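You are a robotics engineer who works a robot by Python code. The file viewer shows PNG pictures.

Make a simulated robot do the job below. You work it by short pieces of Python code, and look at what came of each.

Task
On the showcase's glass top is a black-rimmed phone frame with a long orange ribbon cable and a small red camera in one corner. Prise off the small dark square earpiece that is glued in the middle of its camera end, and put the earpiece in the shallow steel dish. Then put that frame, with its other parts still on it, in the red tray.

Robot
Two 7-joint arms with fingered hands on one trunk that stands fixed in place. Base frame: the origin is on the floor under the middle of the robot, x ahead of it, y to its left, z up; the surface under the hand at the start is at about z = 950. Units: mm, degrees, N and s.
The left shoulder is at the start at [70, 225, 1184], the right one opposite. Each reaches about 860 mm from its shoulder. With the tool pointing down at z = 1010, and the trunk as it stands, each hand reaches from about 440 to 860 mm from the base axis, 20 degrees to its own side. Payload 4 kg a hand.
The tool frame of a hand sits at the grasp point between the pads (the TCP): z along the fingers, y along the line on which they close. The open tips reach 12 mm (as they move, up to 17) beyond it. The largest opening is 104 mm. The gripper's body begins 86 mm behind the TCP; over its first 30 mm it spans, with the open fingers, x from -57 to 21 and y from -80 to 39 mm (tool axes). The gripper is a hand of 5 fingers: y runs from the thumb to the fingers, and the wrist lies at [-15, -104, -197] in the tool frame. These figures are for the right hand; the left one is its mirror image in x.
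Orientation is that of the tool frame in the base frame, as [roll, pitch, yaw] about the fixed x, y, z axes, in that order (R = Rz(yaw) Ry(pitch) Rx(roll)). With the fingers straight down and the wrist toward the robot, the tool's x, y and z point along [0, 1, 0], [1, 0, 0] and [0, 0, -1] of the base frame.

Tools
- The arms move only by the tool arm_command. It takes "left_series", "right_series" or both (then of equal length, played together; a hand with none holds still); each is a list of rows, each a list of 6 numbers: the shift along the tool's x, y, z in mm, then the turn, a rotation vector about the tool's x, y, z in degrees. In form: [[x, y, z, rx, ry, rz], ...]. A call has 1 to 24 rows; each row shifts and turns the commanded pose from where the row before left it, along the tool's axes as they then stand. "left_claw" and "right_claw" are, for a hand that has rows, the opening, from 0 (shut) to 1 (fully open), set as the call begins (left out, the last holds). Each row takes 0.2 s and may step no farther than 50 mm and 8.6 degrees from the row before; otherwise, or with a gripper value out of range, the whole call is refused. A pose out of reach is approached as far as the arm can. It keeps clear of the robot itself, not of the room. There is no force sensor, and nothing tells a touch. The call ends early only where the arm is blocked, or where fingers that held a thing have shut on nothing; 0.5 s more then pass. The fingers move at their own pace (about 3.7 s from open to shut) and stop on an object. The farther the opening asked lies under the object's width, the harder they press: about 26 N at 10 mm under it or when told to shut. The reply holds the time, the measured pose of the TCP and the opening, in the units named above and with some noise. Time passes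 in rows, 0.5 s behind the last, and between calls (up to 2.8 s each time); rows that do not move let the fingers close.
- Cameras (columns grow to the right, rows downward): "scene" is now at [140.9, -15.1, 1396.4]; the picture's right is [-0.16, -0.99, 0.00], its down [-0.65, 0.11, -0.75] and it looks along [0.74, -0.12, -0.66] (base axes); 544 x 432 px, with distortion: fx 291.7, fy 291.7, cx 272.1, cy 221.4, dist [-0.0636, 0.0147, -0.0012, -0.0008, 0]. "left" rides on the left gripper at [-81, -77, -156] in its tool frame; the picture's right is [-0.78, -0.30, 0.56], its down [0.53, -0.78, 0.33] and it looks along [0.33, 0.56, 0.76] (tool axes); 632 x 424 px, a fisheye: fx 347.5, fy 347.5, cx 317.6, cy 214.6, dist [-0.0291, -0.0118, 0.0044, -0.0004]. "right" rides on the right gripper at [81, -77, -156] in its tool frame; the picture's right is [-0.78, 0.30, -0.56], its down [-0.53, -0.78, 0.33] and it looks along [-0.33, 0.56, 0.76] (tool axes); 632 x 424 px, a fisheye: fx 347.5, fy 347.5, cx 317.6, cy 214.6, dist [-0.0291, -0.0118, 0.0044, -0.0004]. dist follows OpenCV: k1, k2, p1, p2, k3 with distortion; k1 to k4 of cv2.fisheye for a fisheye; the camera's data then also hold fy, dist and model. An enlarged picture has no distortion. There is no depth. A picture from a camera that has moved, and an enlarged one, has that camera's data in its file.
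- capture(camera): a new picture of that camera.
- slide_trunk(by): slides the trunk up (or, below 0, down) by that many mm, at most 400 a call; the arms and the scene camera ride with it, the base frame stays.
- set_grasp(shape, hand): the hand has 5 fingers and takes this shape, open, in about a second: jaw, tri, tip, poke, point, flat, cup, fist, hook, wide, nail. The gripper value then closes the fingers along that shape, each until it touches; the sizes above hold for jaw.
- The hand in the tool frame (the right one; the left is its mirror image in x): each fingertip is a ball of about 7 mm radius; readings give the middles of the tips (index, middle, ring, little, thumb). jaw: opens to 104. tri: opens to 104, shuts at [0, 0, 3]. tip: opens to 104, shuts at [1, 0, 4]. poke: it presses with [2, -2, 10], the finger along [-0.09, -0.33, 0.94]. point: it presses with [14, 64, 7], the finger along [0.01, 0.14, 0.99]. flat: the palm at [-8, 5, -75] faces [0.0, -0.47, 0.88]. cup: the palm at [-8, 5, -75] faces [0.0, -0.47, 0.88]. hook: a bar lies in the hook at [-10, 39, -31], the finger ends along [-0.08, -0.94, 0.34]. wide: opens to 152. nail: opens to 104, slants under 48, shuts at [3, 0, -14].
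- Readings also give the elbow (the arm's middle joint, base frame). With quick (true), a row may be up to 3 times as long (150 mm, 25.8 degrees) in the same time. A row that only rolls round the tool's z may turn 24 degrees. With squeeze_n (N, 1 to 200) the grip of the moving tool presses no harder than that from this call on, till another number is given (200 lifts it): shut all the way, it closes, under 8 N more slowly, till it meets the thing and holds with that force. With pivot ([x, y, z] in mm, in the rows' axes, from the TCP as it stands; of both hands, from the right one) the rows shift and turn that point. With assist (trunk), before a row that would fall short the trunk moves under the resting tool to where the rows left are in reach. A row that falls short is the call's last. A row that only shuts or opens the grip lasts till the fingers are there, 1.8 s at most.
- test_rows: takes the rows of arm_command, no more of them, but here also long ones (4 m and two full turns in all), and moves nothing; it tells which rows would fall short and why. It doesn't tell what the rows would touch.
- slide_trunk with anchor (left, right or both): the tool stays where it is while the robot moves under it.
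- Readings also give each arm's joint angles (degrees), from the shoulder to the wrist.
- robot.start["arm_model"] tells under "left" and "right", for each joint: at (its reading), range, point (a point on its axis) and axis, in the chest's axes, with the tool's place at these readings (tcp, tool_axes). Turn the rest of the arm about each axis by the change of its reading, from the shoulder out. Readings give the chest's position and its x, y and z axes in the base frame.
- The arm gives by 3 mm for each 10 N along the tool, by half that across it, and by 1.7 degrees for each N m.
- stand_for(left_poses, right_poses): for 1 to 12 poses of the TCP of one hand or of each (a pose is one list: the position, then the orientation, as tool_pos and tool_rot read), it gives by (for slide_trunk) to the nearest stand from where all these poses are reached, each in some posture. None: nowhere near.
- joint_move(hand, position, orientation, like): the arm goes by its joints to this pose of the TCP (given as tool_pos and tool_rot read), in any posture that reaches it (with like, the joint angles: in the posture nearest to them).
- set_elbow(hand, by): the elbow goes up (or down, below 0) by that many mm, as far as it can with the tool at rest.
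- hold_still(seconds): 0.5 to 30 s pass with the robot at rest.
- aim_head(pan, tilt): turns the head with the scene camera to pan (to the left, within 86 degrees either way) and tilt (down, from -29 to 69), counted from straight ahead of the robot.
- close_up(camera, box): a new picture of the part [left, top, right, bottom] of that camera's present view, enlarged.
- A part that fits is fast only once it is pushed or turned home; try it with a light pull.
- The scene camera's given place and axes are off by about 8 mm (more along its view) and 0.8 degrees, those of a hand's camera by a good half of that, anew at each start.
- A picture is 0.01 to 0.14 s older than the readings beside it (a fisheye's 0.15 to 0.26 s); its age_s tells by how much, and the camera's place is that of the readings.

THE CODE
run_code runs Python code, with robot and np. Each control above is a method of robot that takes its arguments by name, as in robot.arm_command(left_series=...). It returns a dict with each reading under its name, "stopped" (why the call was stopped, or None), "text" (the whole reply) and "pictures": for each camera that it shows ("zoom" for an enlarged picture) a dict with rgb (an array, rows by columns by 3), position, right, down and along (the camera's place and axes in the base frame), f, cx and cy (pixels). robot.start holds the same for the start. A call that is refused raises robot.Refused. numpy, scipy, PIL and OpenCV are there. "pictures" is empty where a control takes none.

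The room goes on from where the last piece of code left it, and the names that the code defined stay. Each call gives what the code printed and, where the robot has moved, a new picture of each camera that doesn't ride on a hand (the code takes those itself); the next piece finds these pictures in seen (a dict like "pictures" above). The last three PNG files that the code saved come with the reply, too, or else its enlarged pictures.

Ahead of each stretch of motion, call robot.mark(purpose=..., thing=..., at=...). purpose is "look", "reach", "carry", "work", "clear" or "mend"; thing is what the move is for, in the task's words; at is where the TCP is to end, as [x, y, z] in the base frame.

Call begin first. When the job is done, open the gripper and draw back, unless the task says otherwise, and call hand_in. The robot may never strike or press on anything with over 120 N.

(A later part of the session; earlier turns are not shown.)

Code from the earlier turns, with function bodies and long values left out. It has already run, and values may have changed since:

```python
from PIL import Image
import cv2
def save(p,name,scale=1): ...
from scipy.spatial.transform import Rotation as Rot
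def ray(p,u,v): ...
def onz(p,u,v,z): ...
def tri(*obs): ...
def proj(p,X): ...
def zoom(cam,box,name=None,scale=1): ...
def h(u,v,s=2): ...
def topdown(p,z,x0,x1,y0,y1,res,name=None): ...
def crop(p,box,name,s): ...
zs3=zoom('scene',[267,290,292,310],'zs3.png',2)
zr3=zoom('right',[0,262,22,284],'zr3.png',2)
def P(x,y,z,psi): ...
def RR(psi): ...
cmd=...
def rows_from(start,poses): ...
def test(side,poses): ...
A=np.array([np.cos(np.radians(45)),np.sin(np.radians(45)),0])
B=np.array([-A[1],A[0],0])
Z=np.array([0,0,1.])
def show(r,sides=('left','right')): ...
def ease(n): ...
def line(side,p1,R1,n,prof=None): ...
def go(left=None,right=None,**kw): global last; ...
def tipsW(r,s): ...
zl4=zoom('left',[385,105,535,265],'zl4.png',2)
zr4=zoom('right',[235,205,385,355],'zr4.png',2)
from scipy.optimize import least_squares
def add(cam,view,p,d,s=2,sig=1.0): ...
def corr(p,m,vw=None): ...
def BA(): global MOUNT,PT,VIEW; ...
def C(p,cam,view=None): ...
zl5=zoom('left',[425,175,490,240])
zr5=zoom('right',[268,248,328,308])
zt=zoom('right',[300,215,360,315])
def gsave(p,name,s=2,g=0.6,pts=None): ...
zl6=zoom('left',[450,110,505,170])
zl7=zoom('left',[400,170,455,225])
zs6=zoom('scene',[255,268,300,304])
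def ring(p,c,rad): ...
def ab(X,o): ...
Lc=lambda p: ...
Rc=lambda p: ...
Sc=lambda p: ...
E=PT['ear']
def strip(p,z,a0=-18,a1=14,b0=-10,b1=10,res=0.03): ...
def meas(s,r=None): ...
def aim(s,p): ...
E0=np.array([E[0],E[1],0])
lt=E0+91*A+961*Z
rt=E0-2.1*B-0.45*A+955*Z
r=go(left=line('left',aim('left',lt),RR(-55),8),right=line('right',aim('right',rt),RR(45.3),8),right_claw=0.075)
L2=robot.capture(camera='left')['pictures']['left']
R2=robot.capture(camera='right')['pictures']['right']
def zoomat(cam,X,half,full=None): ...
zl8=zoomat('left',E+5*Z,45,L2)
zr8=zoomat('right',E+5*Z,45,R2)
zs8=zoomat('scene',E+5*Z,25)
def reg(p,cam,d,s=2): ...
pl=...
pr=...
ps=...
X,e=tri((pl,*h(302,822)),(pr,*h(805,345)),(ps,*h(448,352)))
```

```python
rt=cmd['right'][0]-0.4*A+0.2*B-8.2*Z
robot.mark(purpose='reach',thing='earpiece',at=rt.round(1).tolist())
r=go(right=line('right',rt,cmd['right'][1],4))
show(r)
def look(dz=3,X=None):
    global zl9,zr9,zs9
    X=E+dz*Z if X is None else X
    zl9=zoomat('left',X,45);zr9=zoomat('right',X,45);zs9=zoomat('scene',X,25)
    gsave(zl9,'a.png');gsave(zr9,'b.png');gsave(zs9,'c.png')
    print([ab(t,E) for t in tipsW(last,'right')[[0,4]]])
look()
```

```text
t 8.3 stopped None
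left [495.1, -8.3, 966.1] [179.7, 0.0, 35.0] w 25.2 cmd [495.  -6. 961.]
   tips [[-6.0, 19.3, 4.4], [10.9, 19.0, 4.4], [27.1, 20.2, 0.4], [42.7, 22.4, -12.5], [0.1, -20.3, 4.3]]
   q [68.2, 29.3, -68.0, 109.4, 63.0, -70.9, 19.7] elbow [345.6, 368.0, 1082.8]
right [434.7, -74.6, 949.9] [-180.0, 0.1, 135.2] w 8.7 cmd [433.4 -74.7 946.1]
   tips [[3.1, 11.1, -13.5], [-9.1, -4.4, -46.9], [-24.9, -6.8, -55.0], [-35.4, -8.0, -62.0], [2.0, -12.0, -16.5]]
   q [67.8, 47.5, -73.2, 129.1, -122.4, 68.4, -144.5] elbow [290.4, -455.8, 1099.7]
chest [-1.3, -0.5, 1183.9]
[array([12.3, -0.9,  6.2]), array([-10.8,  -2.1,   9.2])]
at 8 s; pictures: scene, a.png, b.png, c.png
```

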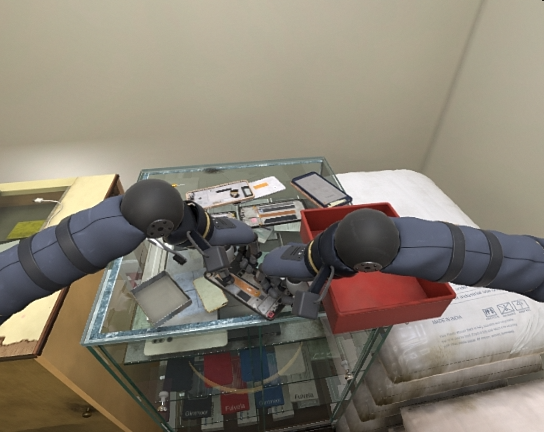

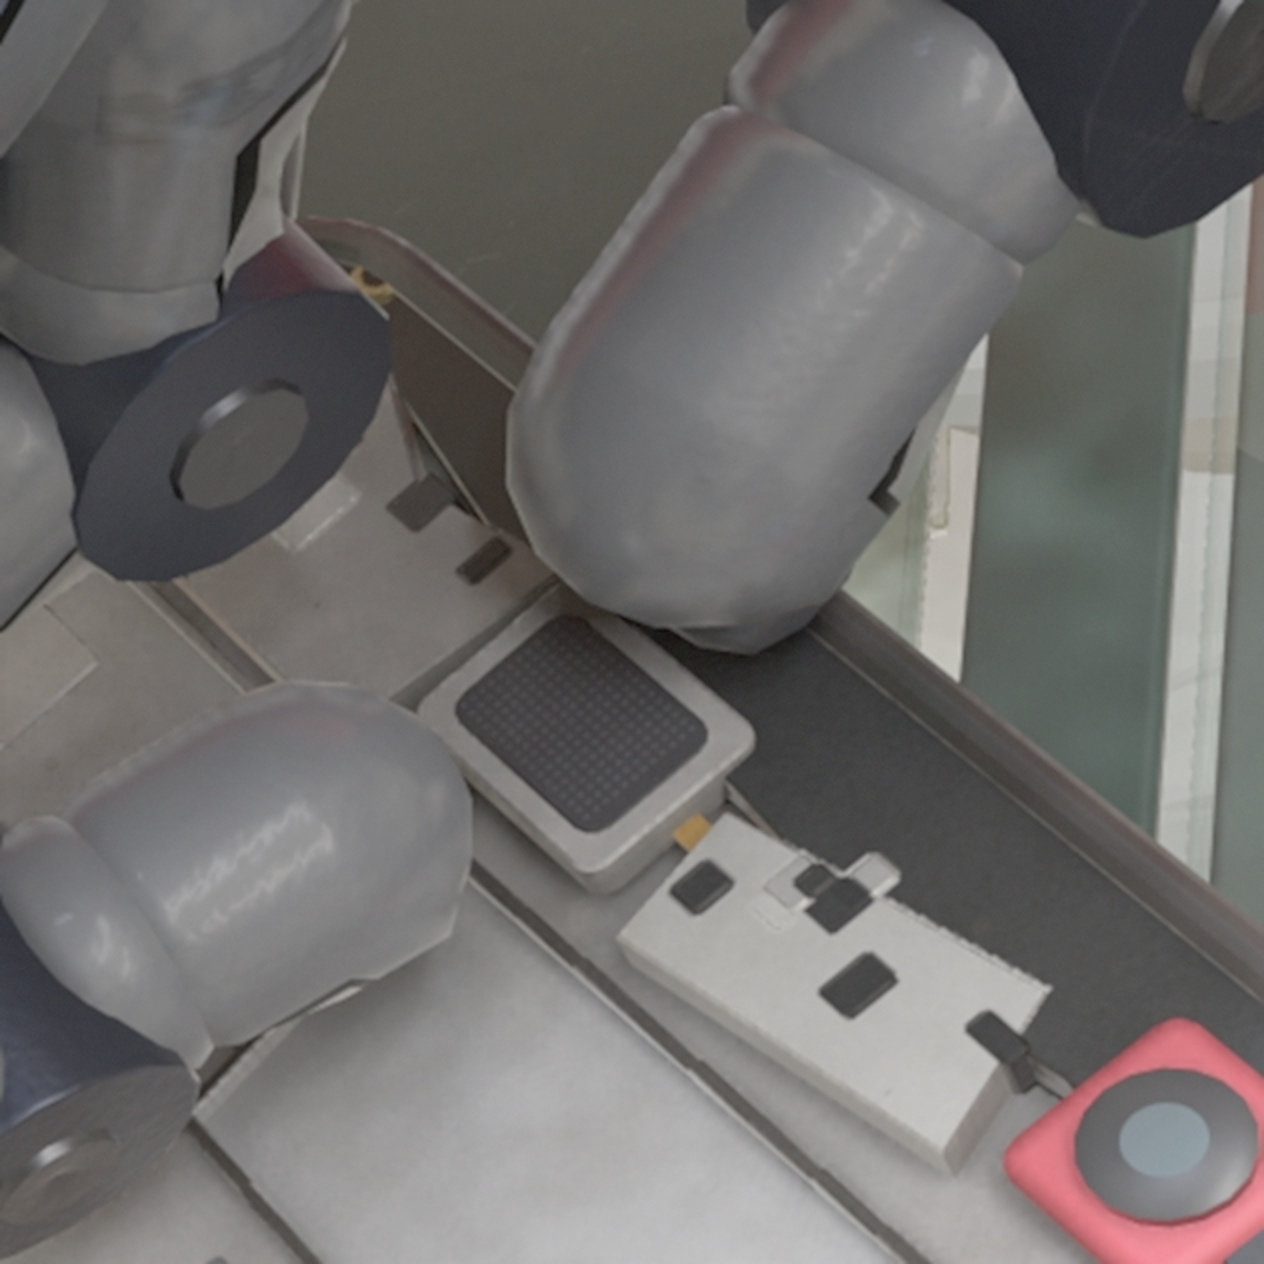

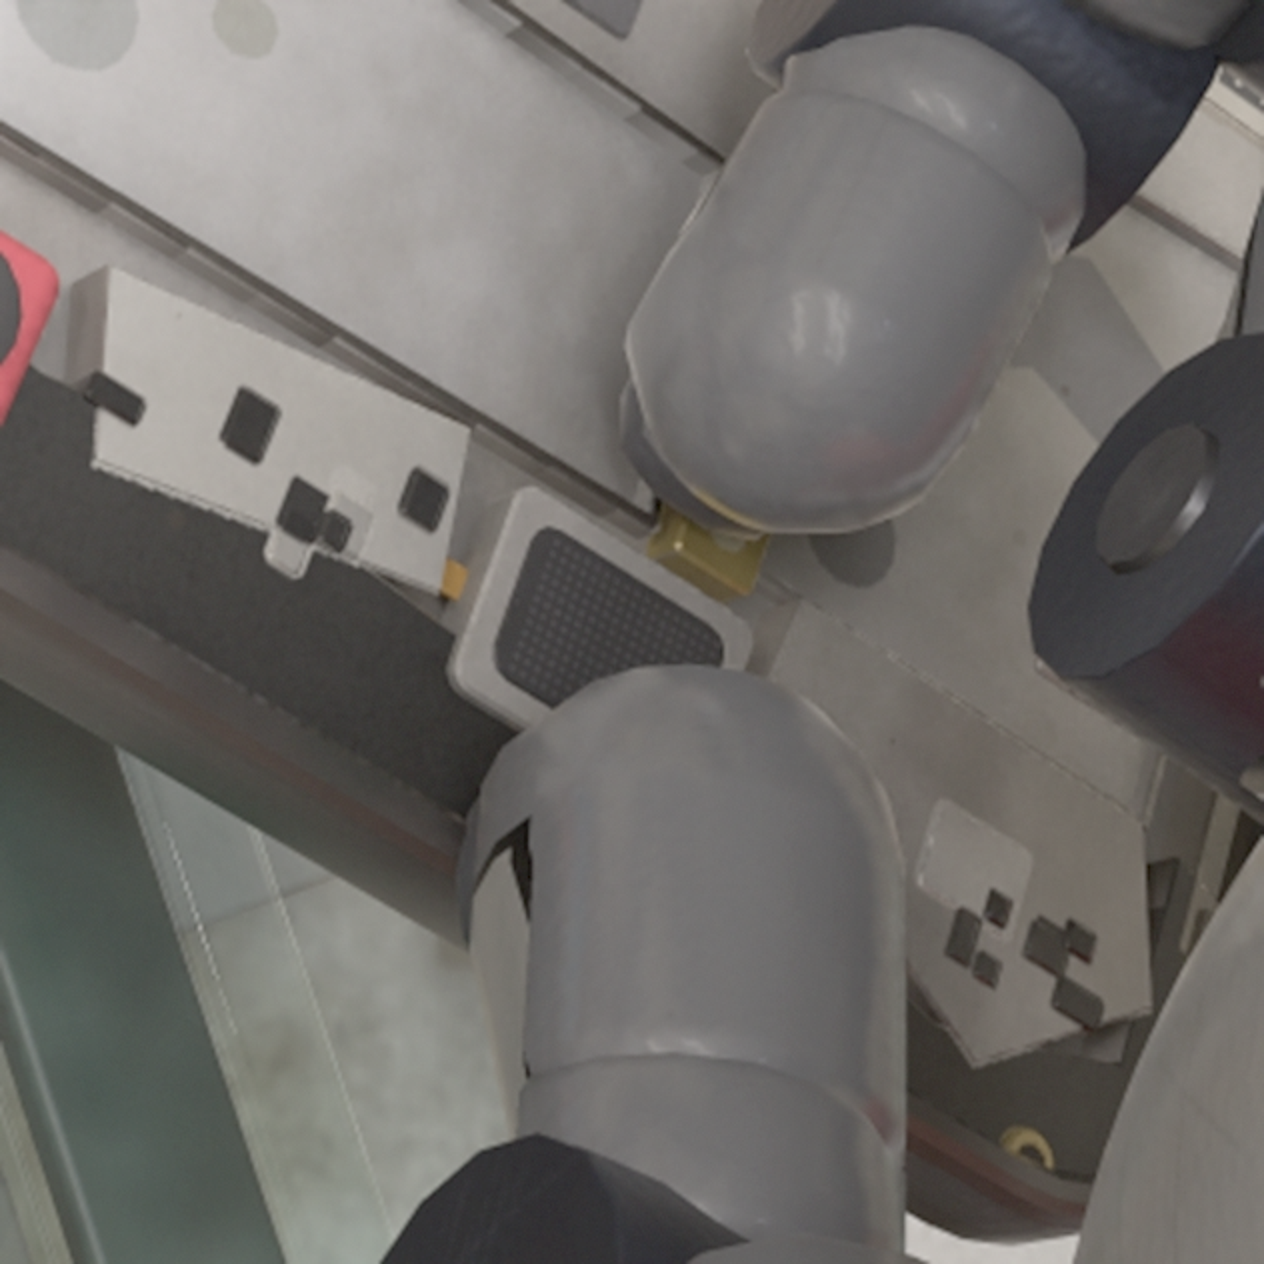

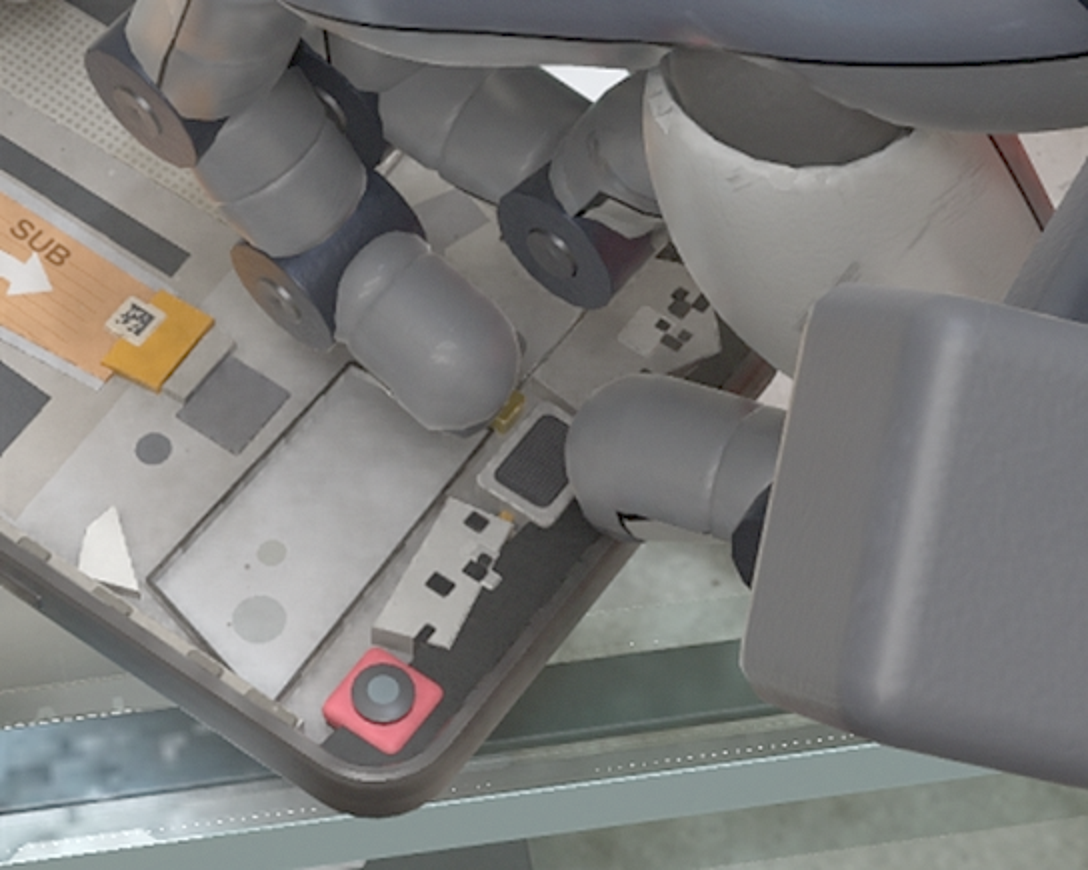

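```python
pl=reg(zl9,'L',{'ear':(581,723),'chipA':(701,886),'chipB':(858,984),'chipC':(484,560),'cam':(1164,1139),'pc1':(618,938)})
pr=reg(zr9,'R',{'chipA':(424,499),'chipB':(250,425),'greenc':(245,23),'pc1':(470,429),'speck2':(1064,391)})
ps=reg(zs9,'S',{'chipA':(475,521),'chipB':(440,583),'greenc':(271,552),'cam':(382,689),'darkc':(152,448),'qro':(135,321)})
X,e=tri((pl,*h(708,432)),(pr,*h(692,870)),(ps,*h(642,454)));print('thumb',ab(X,E),e)
X,e=tri((pl,*h(315,840)),(pr,*h(805,359)),(ps,*h(450,364)));print('index',ab(X,E),e)
for dz in (-2,-1,0,1): print(dz,'th corner',ab(onz(pl,*h(752,654),E[2]+dz),E),'th front',ab(onz(pl,*h(700,646),E[2]+dz),E),'ix corner',ab(onz(pr,*h(620,446),E[2]+dz),E),'front',ab(onz(pr,*h(680,509),E[2]+dz),E))
zl10=zoomat('left',E-6*A,18);gsave(zl10,'a.png',g=0.45)
zs10=zoomat('scene',E-6*A,10);gsave(zs10,'c.png',g=0.45)
zr10=zoomat('right',E-6*A+3*B,20);gsave(zr10,'b.png',g=0.45)
```

```text
L reg [-0.3 -0.7 -0.2 -0.1  0.  -0.1] rms 0.62
R reg [-0.8  0.5  0.3  0.   0.   0.1] rms 0.39
S reg [-0.   0.  -0.   0.  -0.  -0.1] rms 0.34
thumb [-10.5  -1.4   8.9] [0.1 0.1 0.1]
index [11.7 -0.3  6.6] [0.  0.3 0.3]
-2 th corner [-7.1  1.8 -2. ] th front [-6.  -0.1 -2. ] ix corner [ 9.1  1.4 -2. ] front [ 8.2 -2.  -2. ]
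-1 th corner [-6.9  2.3 -1. ] th front [-5.8  0.4 -1. ] ix corner [ 8.5  1.9 -1. ] front [ 7.6 -1.5 -1. ]
0 th corner [-6.7  2.8  0. ] th front [-5.6  1.   0. ] ix corner [7.9 2.5 0. ] front [ 7. -1.  0.]
1 th corner [-6.5  3.4  1. ] th front [-5.4  1.5  1. ] ix corner [7.4 3.  1. ] front [ 6.4 -0.4  1. ]
at 8 s; pictures: a.png, c.png, b.png
```

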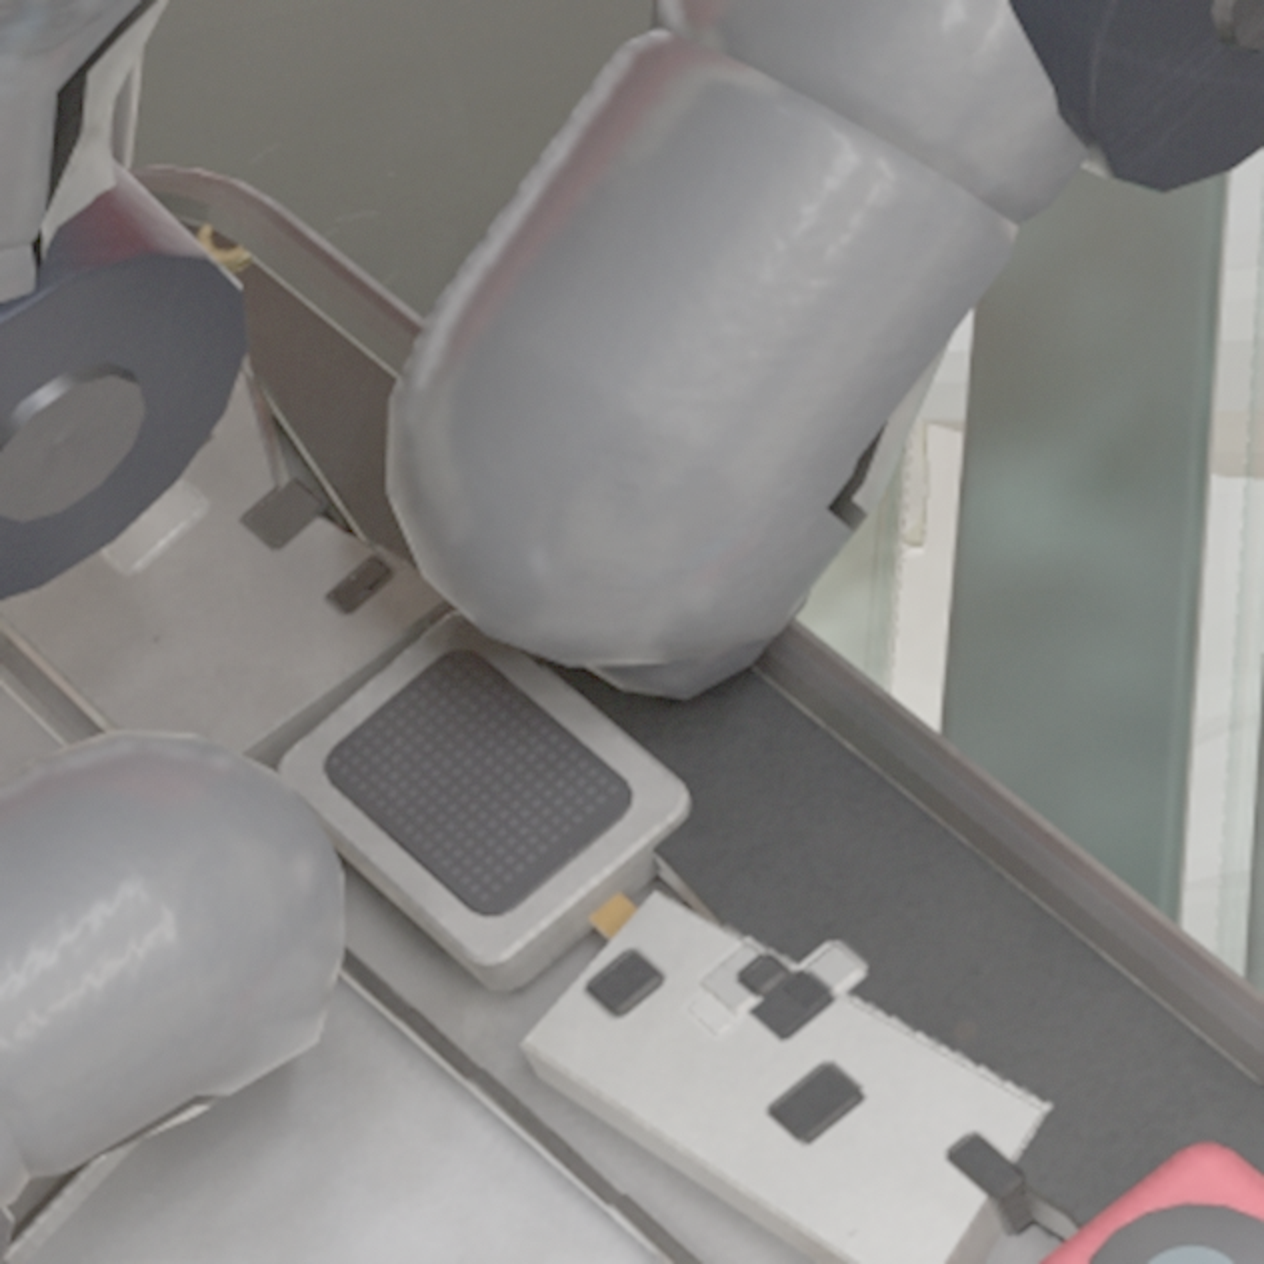

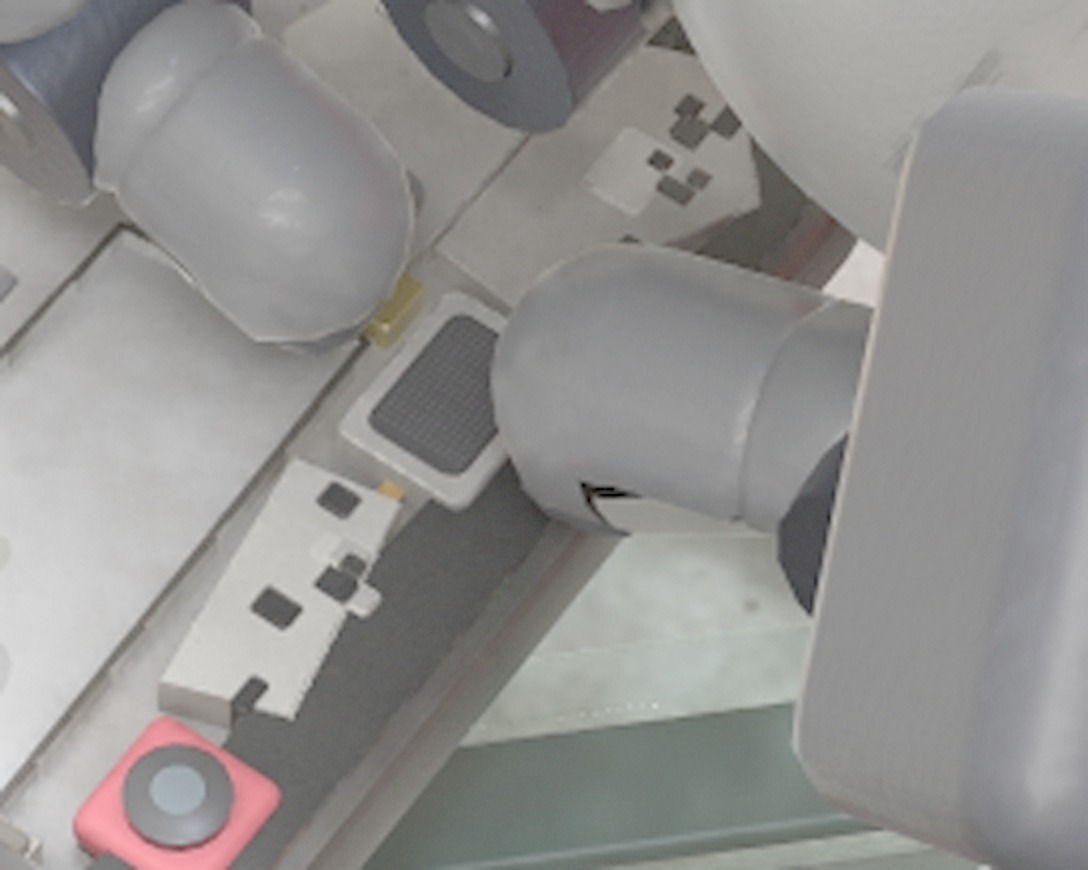

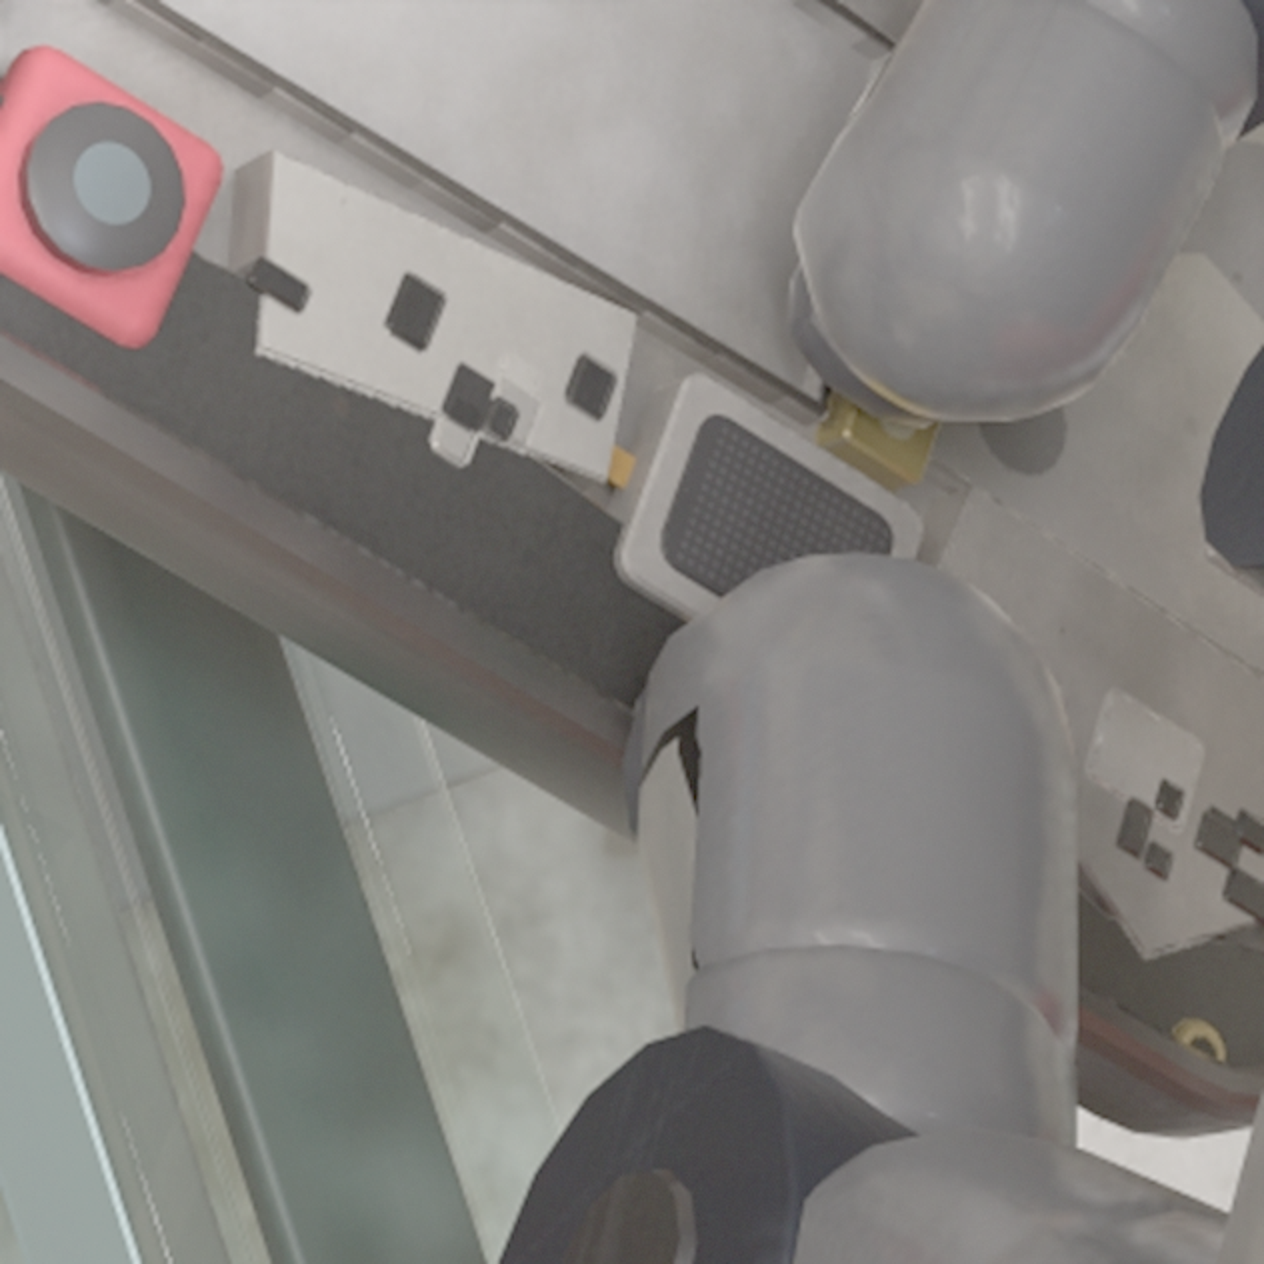

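```python
def about(side,piv,axis,deg,n,shift=np.zeros(3),prof=None):
    p0,R0_=cmd[side];out=[]
    for k in (ease(n) if prof is None else prof):
        Q=Rot.from_rotvec(np.array(axis)*deg*k,degrees=True);out.append((piv+Q.apply(p0-piv)+shift*k,Q*R0_))
    return out
off=np.array([0.3,0.3,-2.2])  # commanded minus measured in free air
path=about('right',E-3*A+off,B,8,5,shift=1.0*B-0.6*A)
print(path[-1][0],path[-1][1].apply([0,1,0]))
print(robot.test_rows(right_series=rows_from(cmd['right'],path))['text'])
robot.mark(purpose='reach',thing='earpiece',at=path[-1][0].round(1).tolist())
r=go(right=path);show(r);look()
```

```text
[431.4 -75.3 945.8] [ 0.7  0.7 -0.1]
every row is in reach
right fingertips at the last pose, as now bent (base frame): [[438.0, -64.0, 959.0], [440.0, -79.0, 994.0], [450.0, -92.0, 1002.0], [457.0, -100.0, 1009.0], [423.0, -80.0, 964.0]]
t 9.7 stopped None
left [495.1, -8.6, 966.1] [179.7, 0.1, 35.0] w 26.1 cmd [495.  -6. 961.]
   tips [[-6.0, 19.3, 4.4], [10.9, 19.0, 4.4], [27.1, 20.2, 0.4], [42.7, 22.4, -12.5], [0.1, -20.3, 4.3]]
   q [68.2, 29.3, -68.0, 109.4, 63.1, -70.9, 19.7] elbow [345.6, 368.0, 1082.8]
right [433.2, -75.2, 949.1] [-172.3, -0.2, 135.0] w 8.6 cmd [431.4 -75.3 945.8]
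   tips [[3.1, 11.1, -13.5], [-9.1, -4.4, -46.9], [-24.9, -6.8, -55.0], [-35.4, -8.0, -62.0], [1.4, -11.2, -15.3]]
   q [71.2, 43.2, -74.2, 124.9, -116.0, 75.4, -145.3] elbow [312.9, -437.6, 1109.1]
chest [-0.9, -0.5, 1183.8]
[array([12.5, -0.4,  3.8]), array([-9.3, -2.1,  8.6])]
at 10 s; pictures: scene, a.png, b.png, c.png
```

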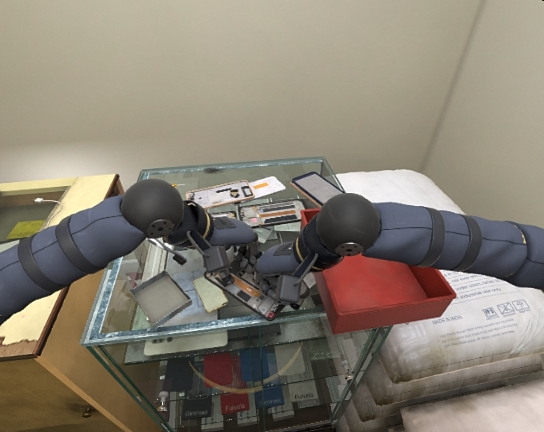

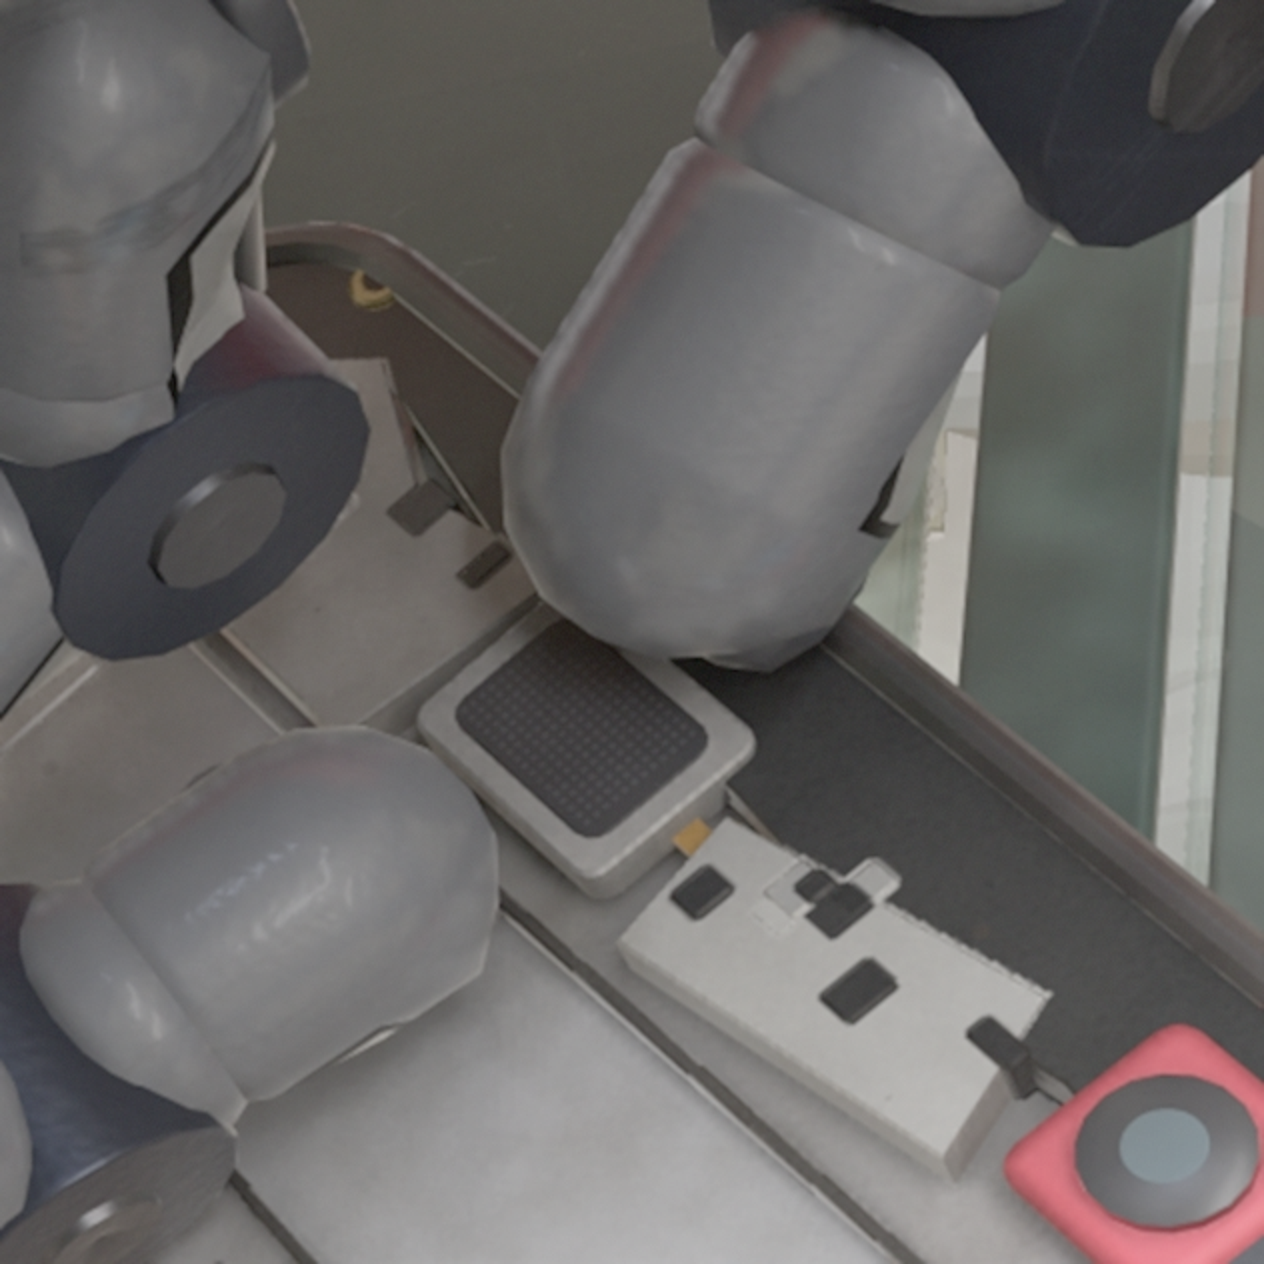

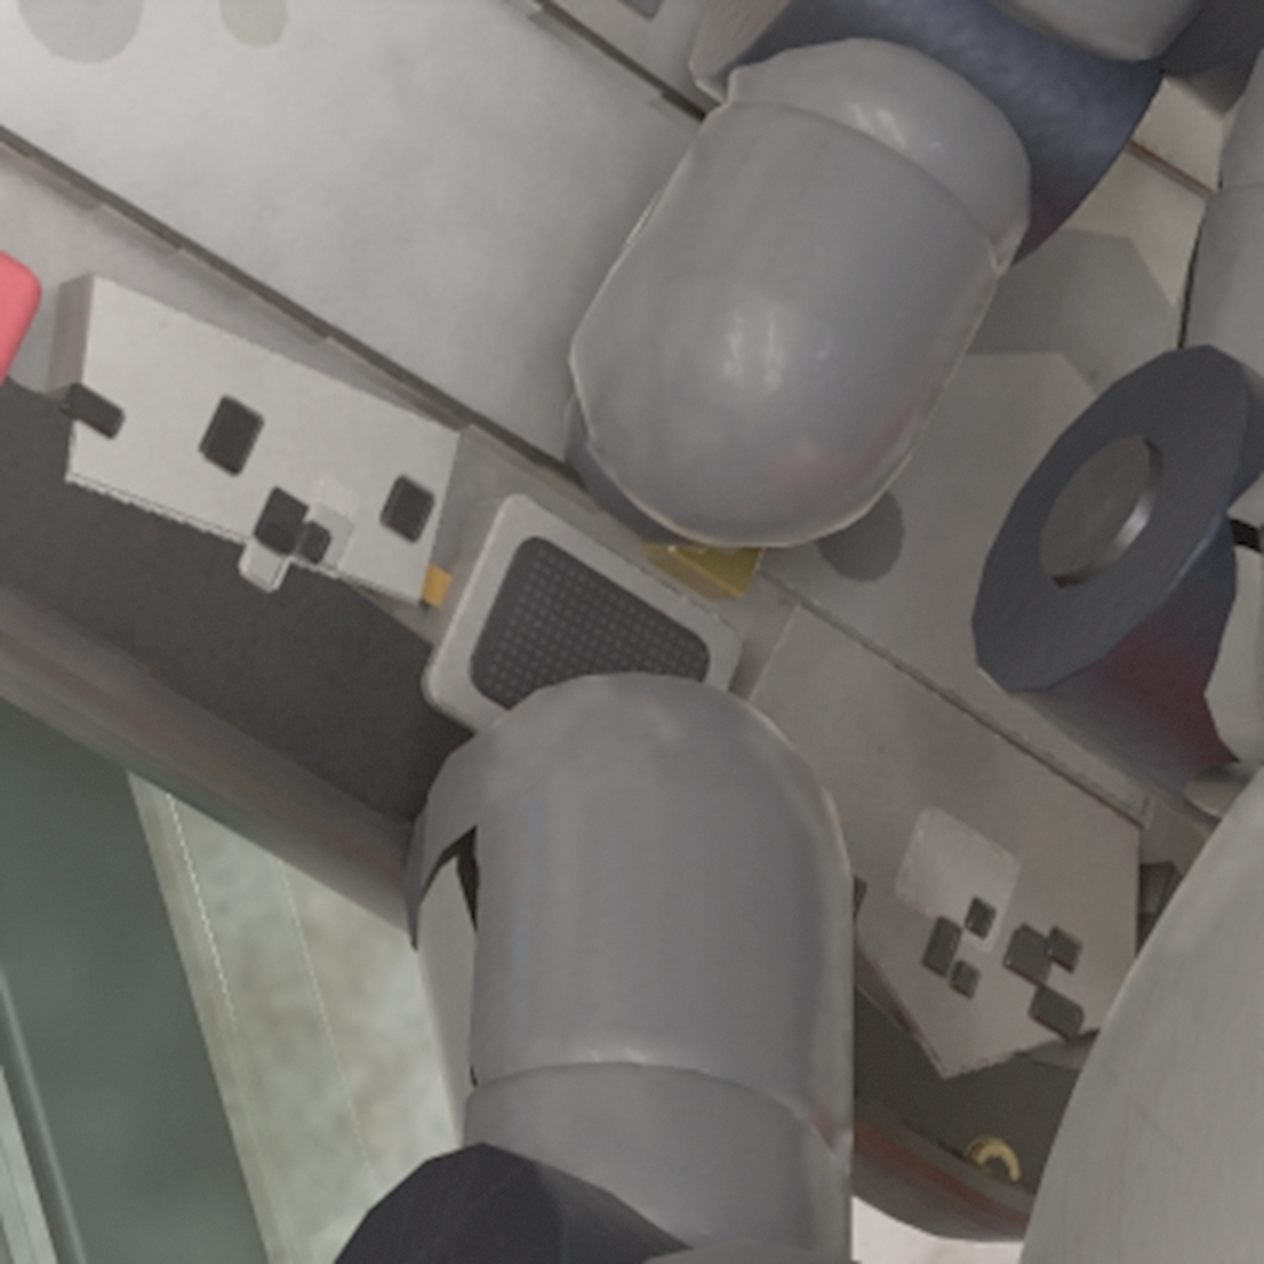

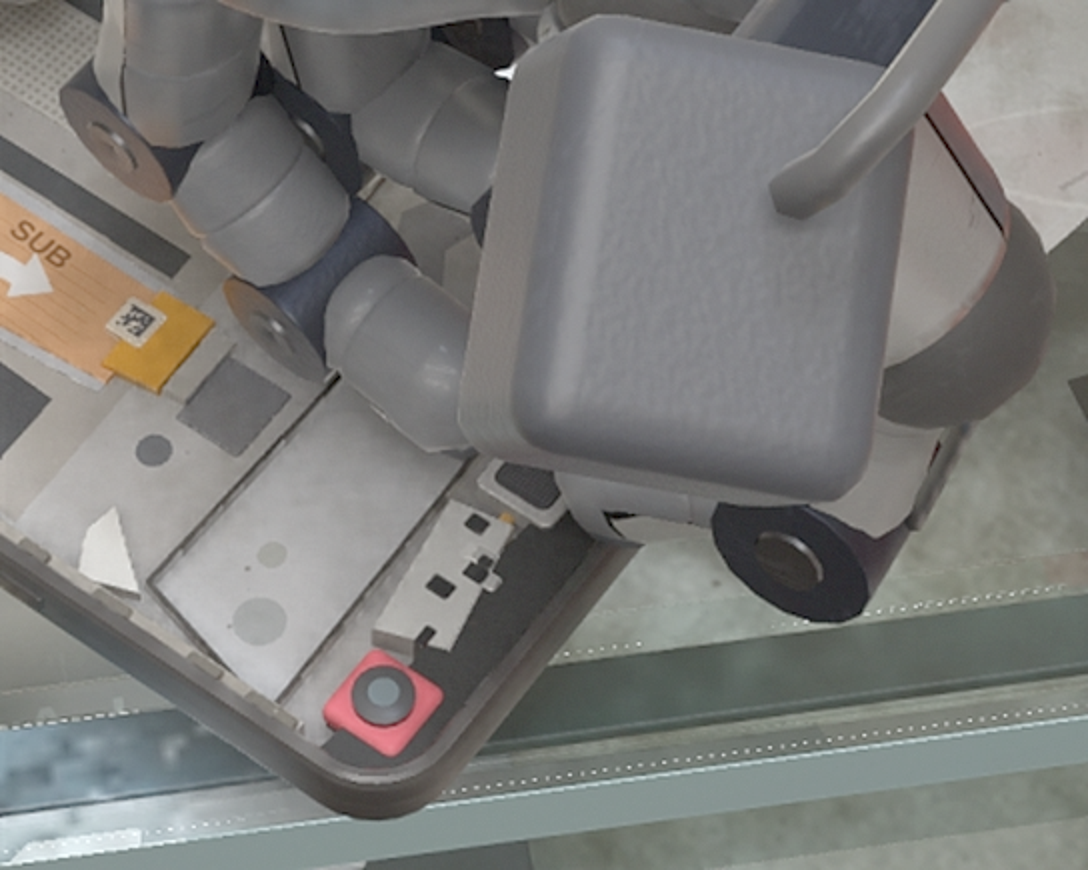

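```python
robot.mark(purpose='work',thing='earpiece',at=cmd['right'][0].round(1).tolist())
r=go(right=[cmd['right']]*2,right_claw=0,squeeze_n=14);show(r);look()
```

```text
t 11.0 stopped None
left [494.8, -8.6, 966.3] [179.9, 0.0, 35.0] w 24.4 cmd [495.  -6. 961.]
   tips [[-6.0, 19.3, 4.4], [10.9, 19.0, 4.4], [27.1, 20.2, 0.4], [42.7, 22.4, -12.5], [0.1, -20.3, 4.3]]
   q [68.3, 29.2, -68.1, 109.4, 63.2, -71.0, 19.7] elbow [348.8, 370.0, 1083.7]
right [433.1, -75.0, 948.9] [-172.5, -0.2, 135.0] w 5.1 cmd [431.4 -75.3 945.8]
   tips [[4.6, 8.3, -14.6], [-9.0, -4.0, -52.5], [-25.0, -7.2, -60.9], [-36.0, -7.4, -65.8], [1.4, -11.2, -15.3]]
   q [71.2, 43.2, -74.2, 125.0, -116.1, 75.4, -145.3] elbow [312.9, -437.6, 1109.1]
chest [-1.0, -0.5, 1183.8]
[array([9.9, 1.3, 5.2]), array([-9.3, -1.9,  8.4])]
at 11 s; pictures: scene, a.png, b.png, c.png
```

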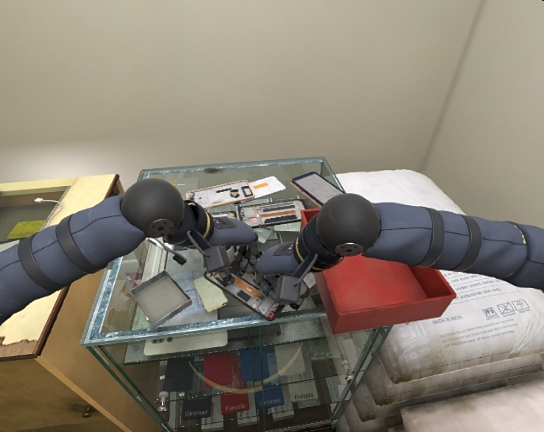

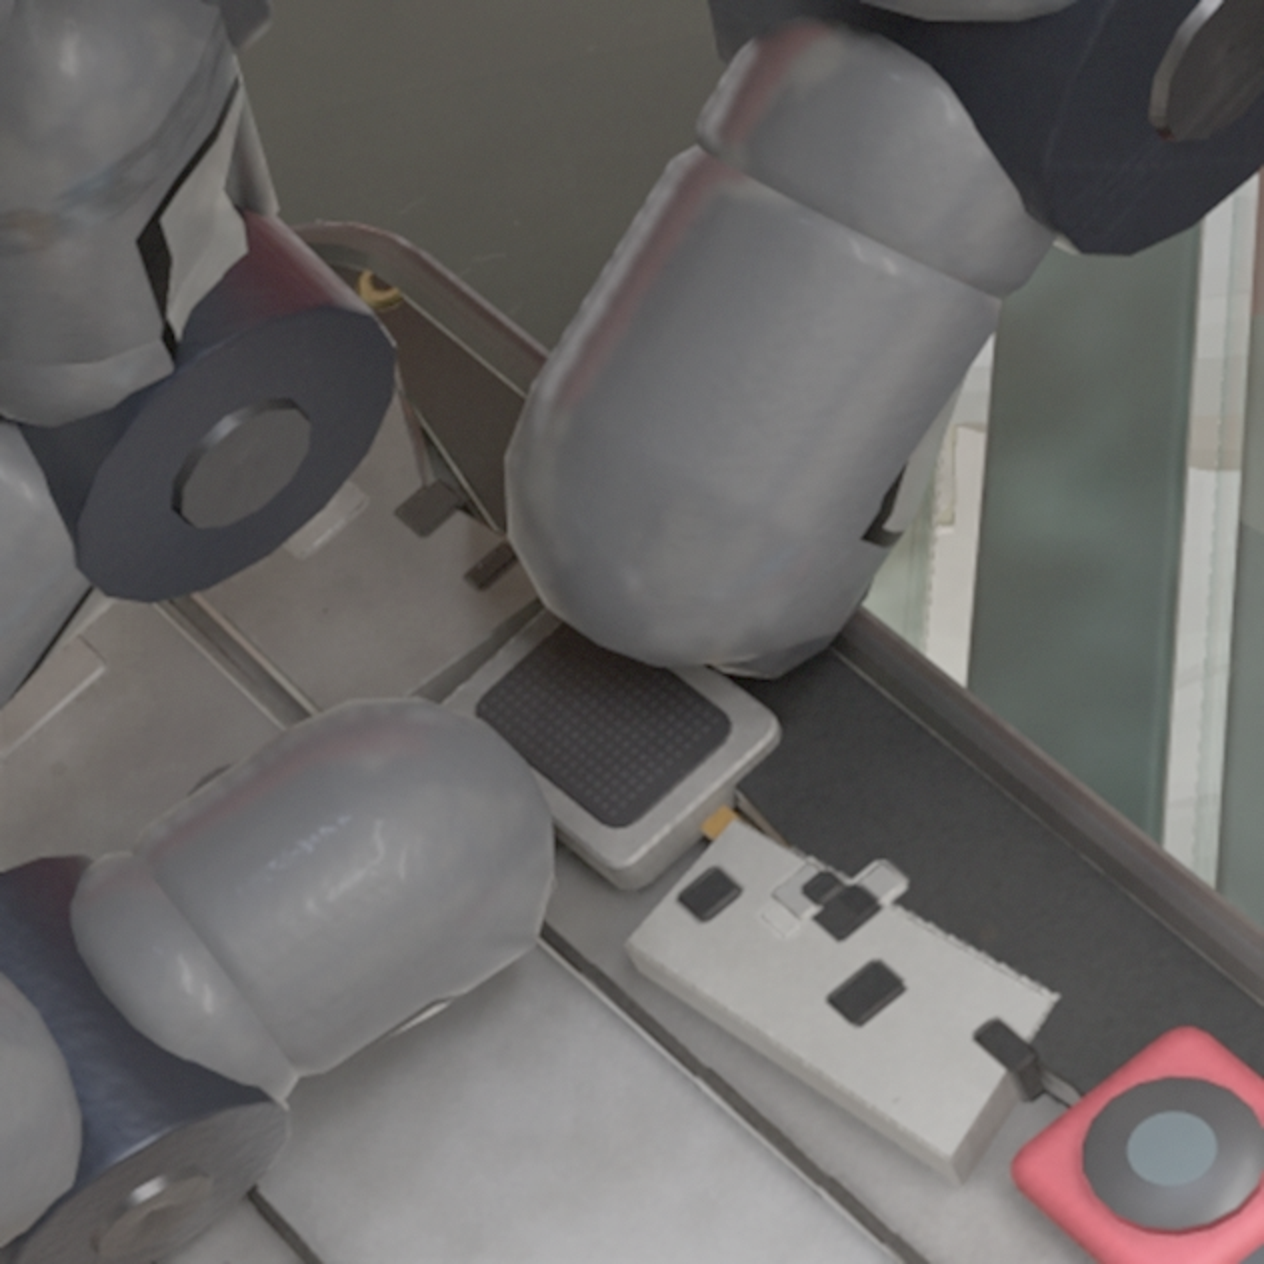

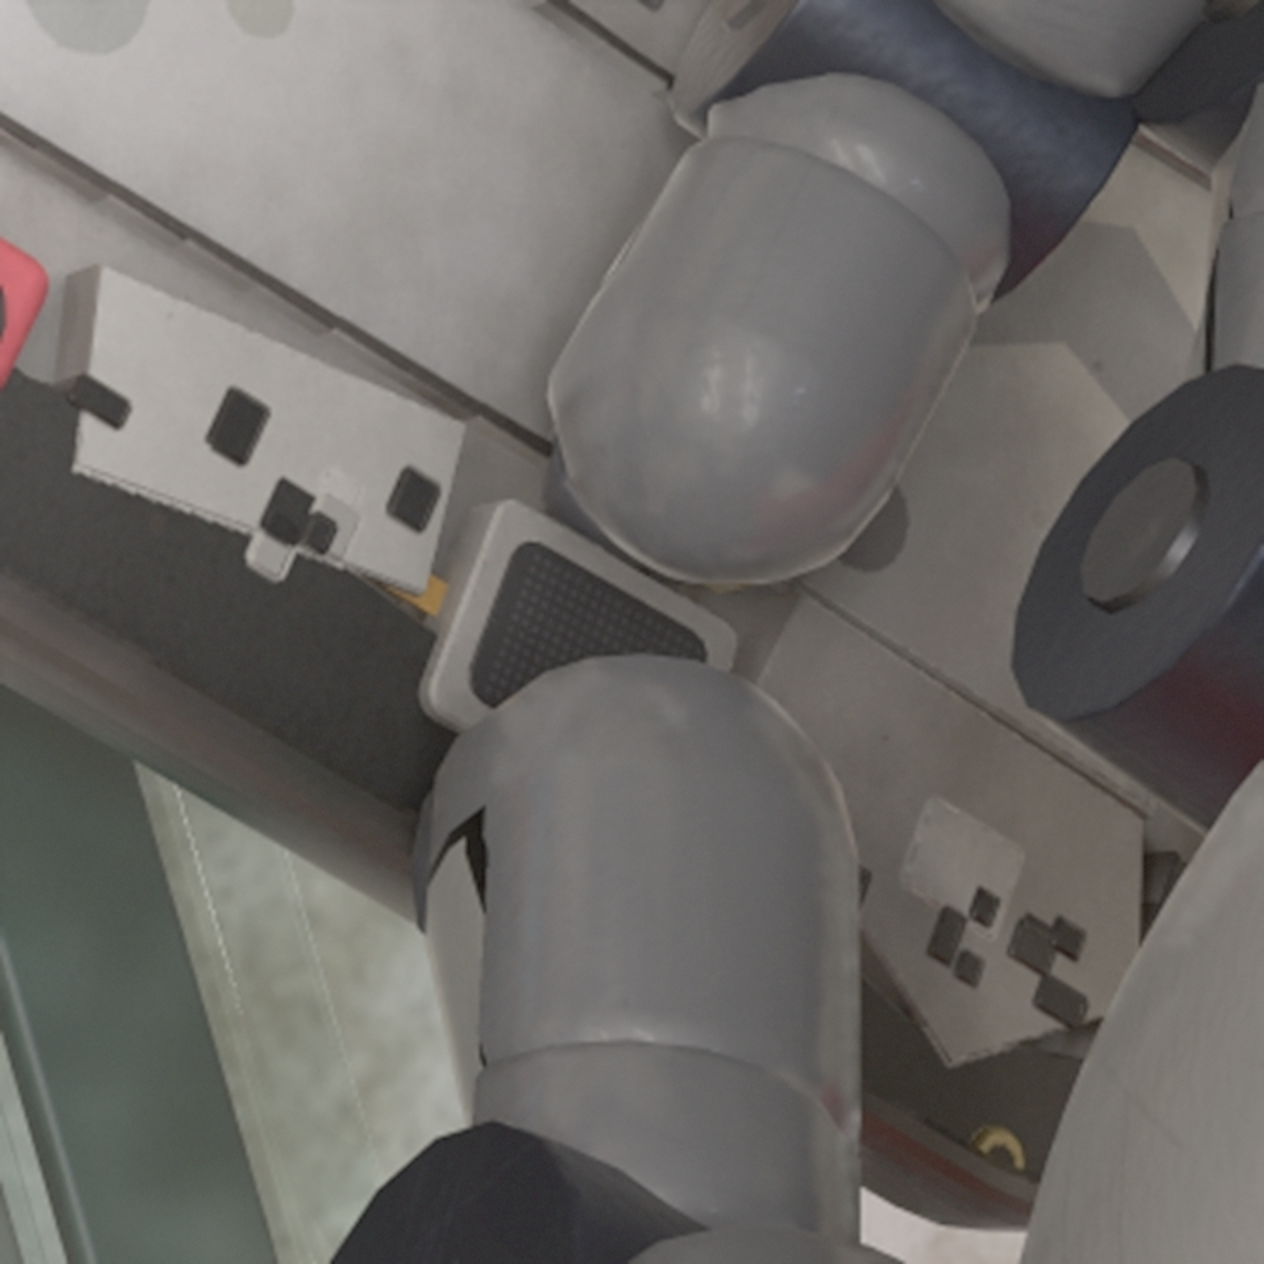

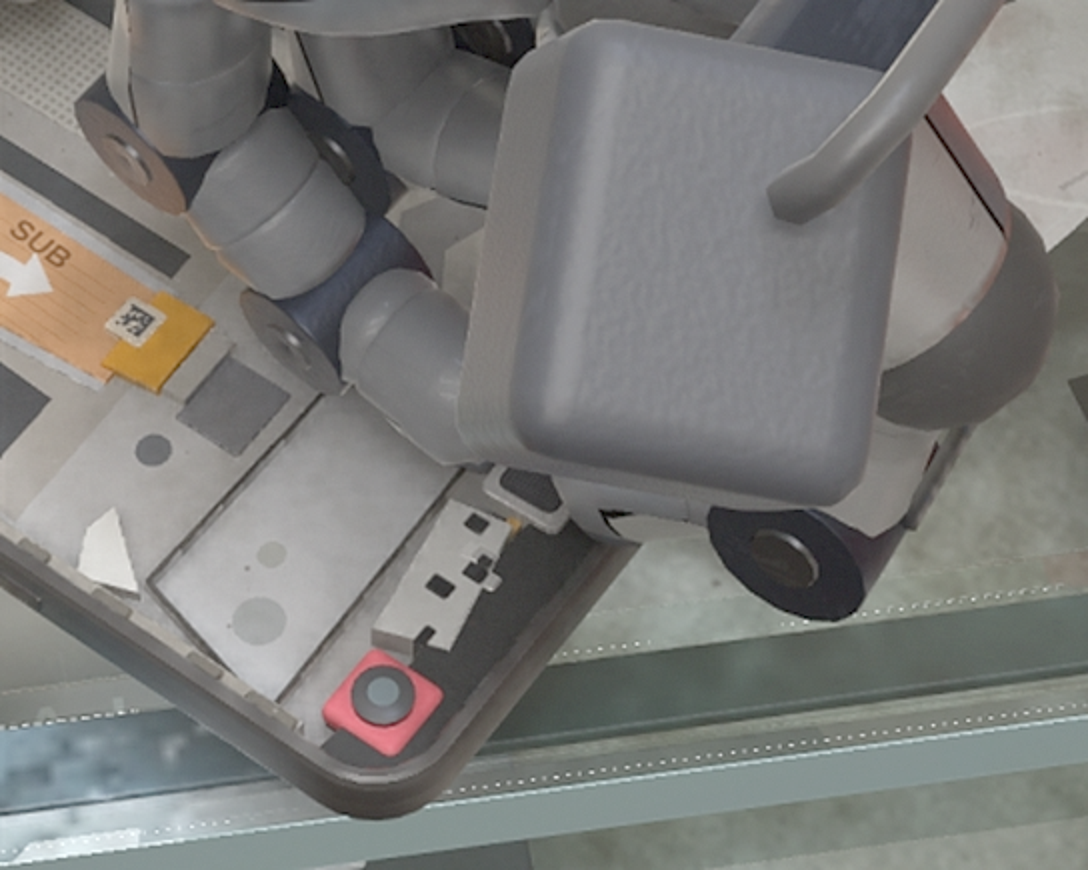

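```python
p0,Rr=cmd['right']
robot.mark(purpose='work',thing='earpiece',at=(p0+16*Z).round(1).tolist())
r=go(right=[(p0+d*Z,Rr) for d in (1,2.5,4.5,7,11,16)]);show(r);look(12)
```

```text
t 12.6 stopped None
left [495.1, -8.6, 966.1] [179.9, 0.0, 35.0] w 26.3 cmd [495.  -6. 961.]
   tips [[-6.0, 19.3, 4.4], [10.9, 19.5, 4.1], [27.1, 20.2, 0.4], [42.7, 22.4, -12.5], [0.1, -20.3, 4.3]]
   q [68.3, 29.2, -68.0, 109.4, 63.1, -71.0, 19.7] elbow [348.8, 370.0, 1083.7]
right [430.9, -73.4, 962.4] [-172.2, -0.1, 135.0] w 4.5 cmd [431.4 -75.3 961.8]
   tips [[4.6, 8.3, -14.6], [-9.2, -2.1, -58.7], [-25.5, -5.0, -65.3], [-36.7, -6.6, -69.1], [2.8, -10.1, -14.7]]
   q [72.8, 43.0, -73.2, 125.2, -113.9, 76.9, -145.1] elbow [318.8, -435.8, 1114.2]
chest [-0.8, -0.5, 1183.8]
[array([ 9.6,  4. , 18.6]), array([-8.6,  2.2, 21.2])]
at 13 s; pictures: scene, a.png, b.png, c.png
```

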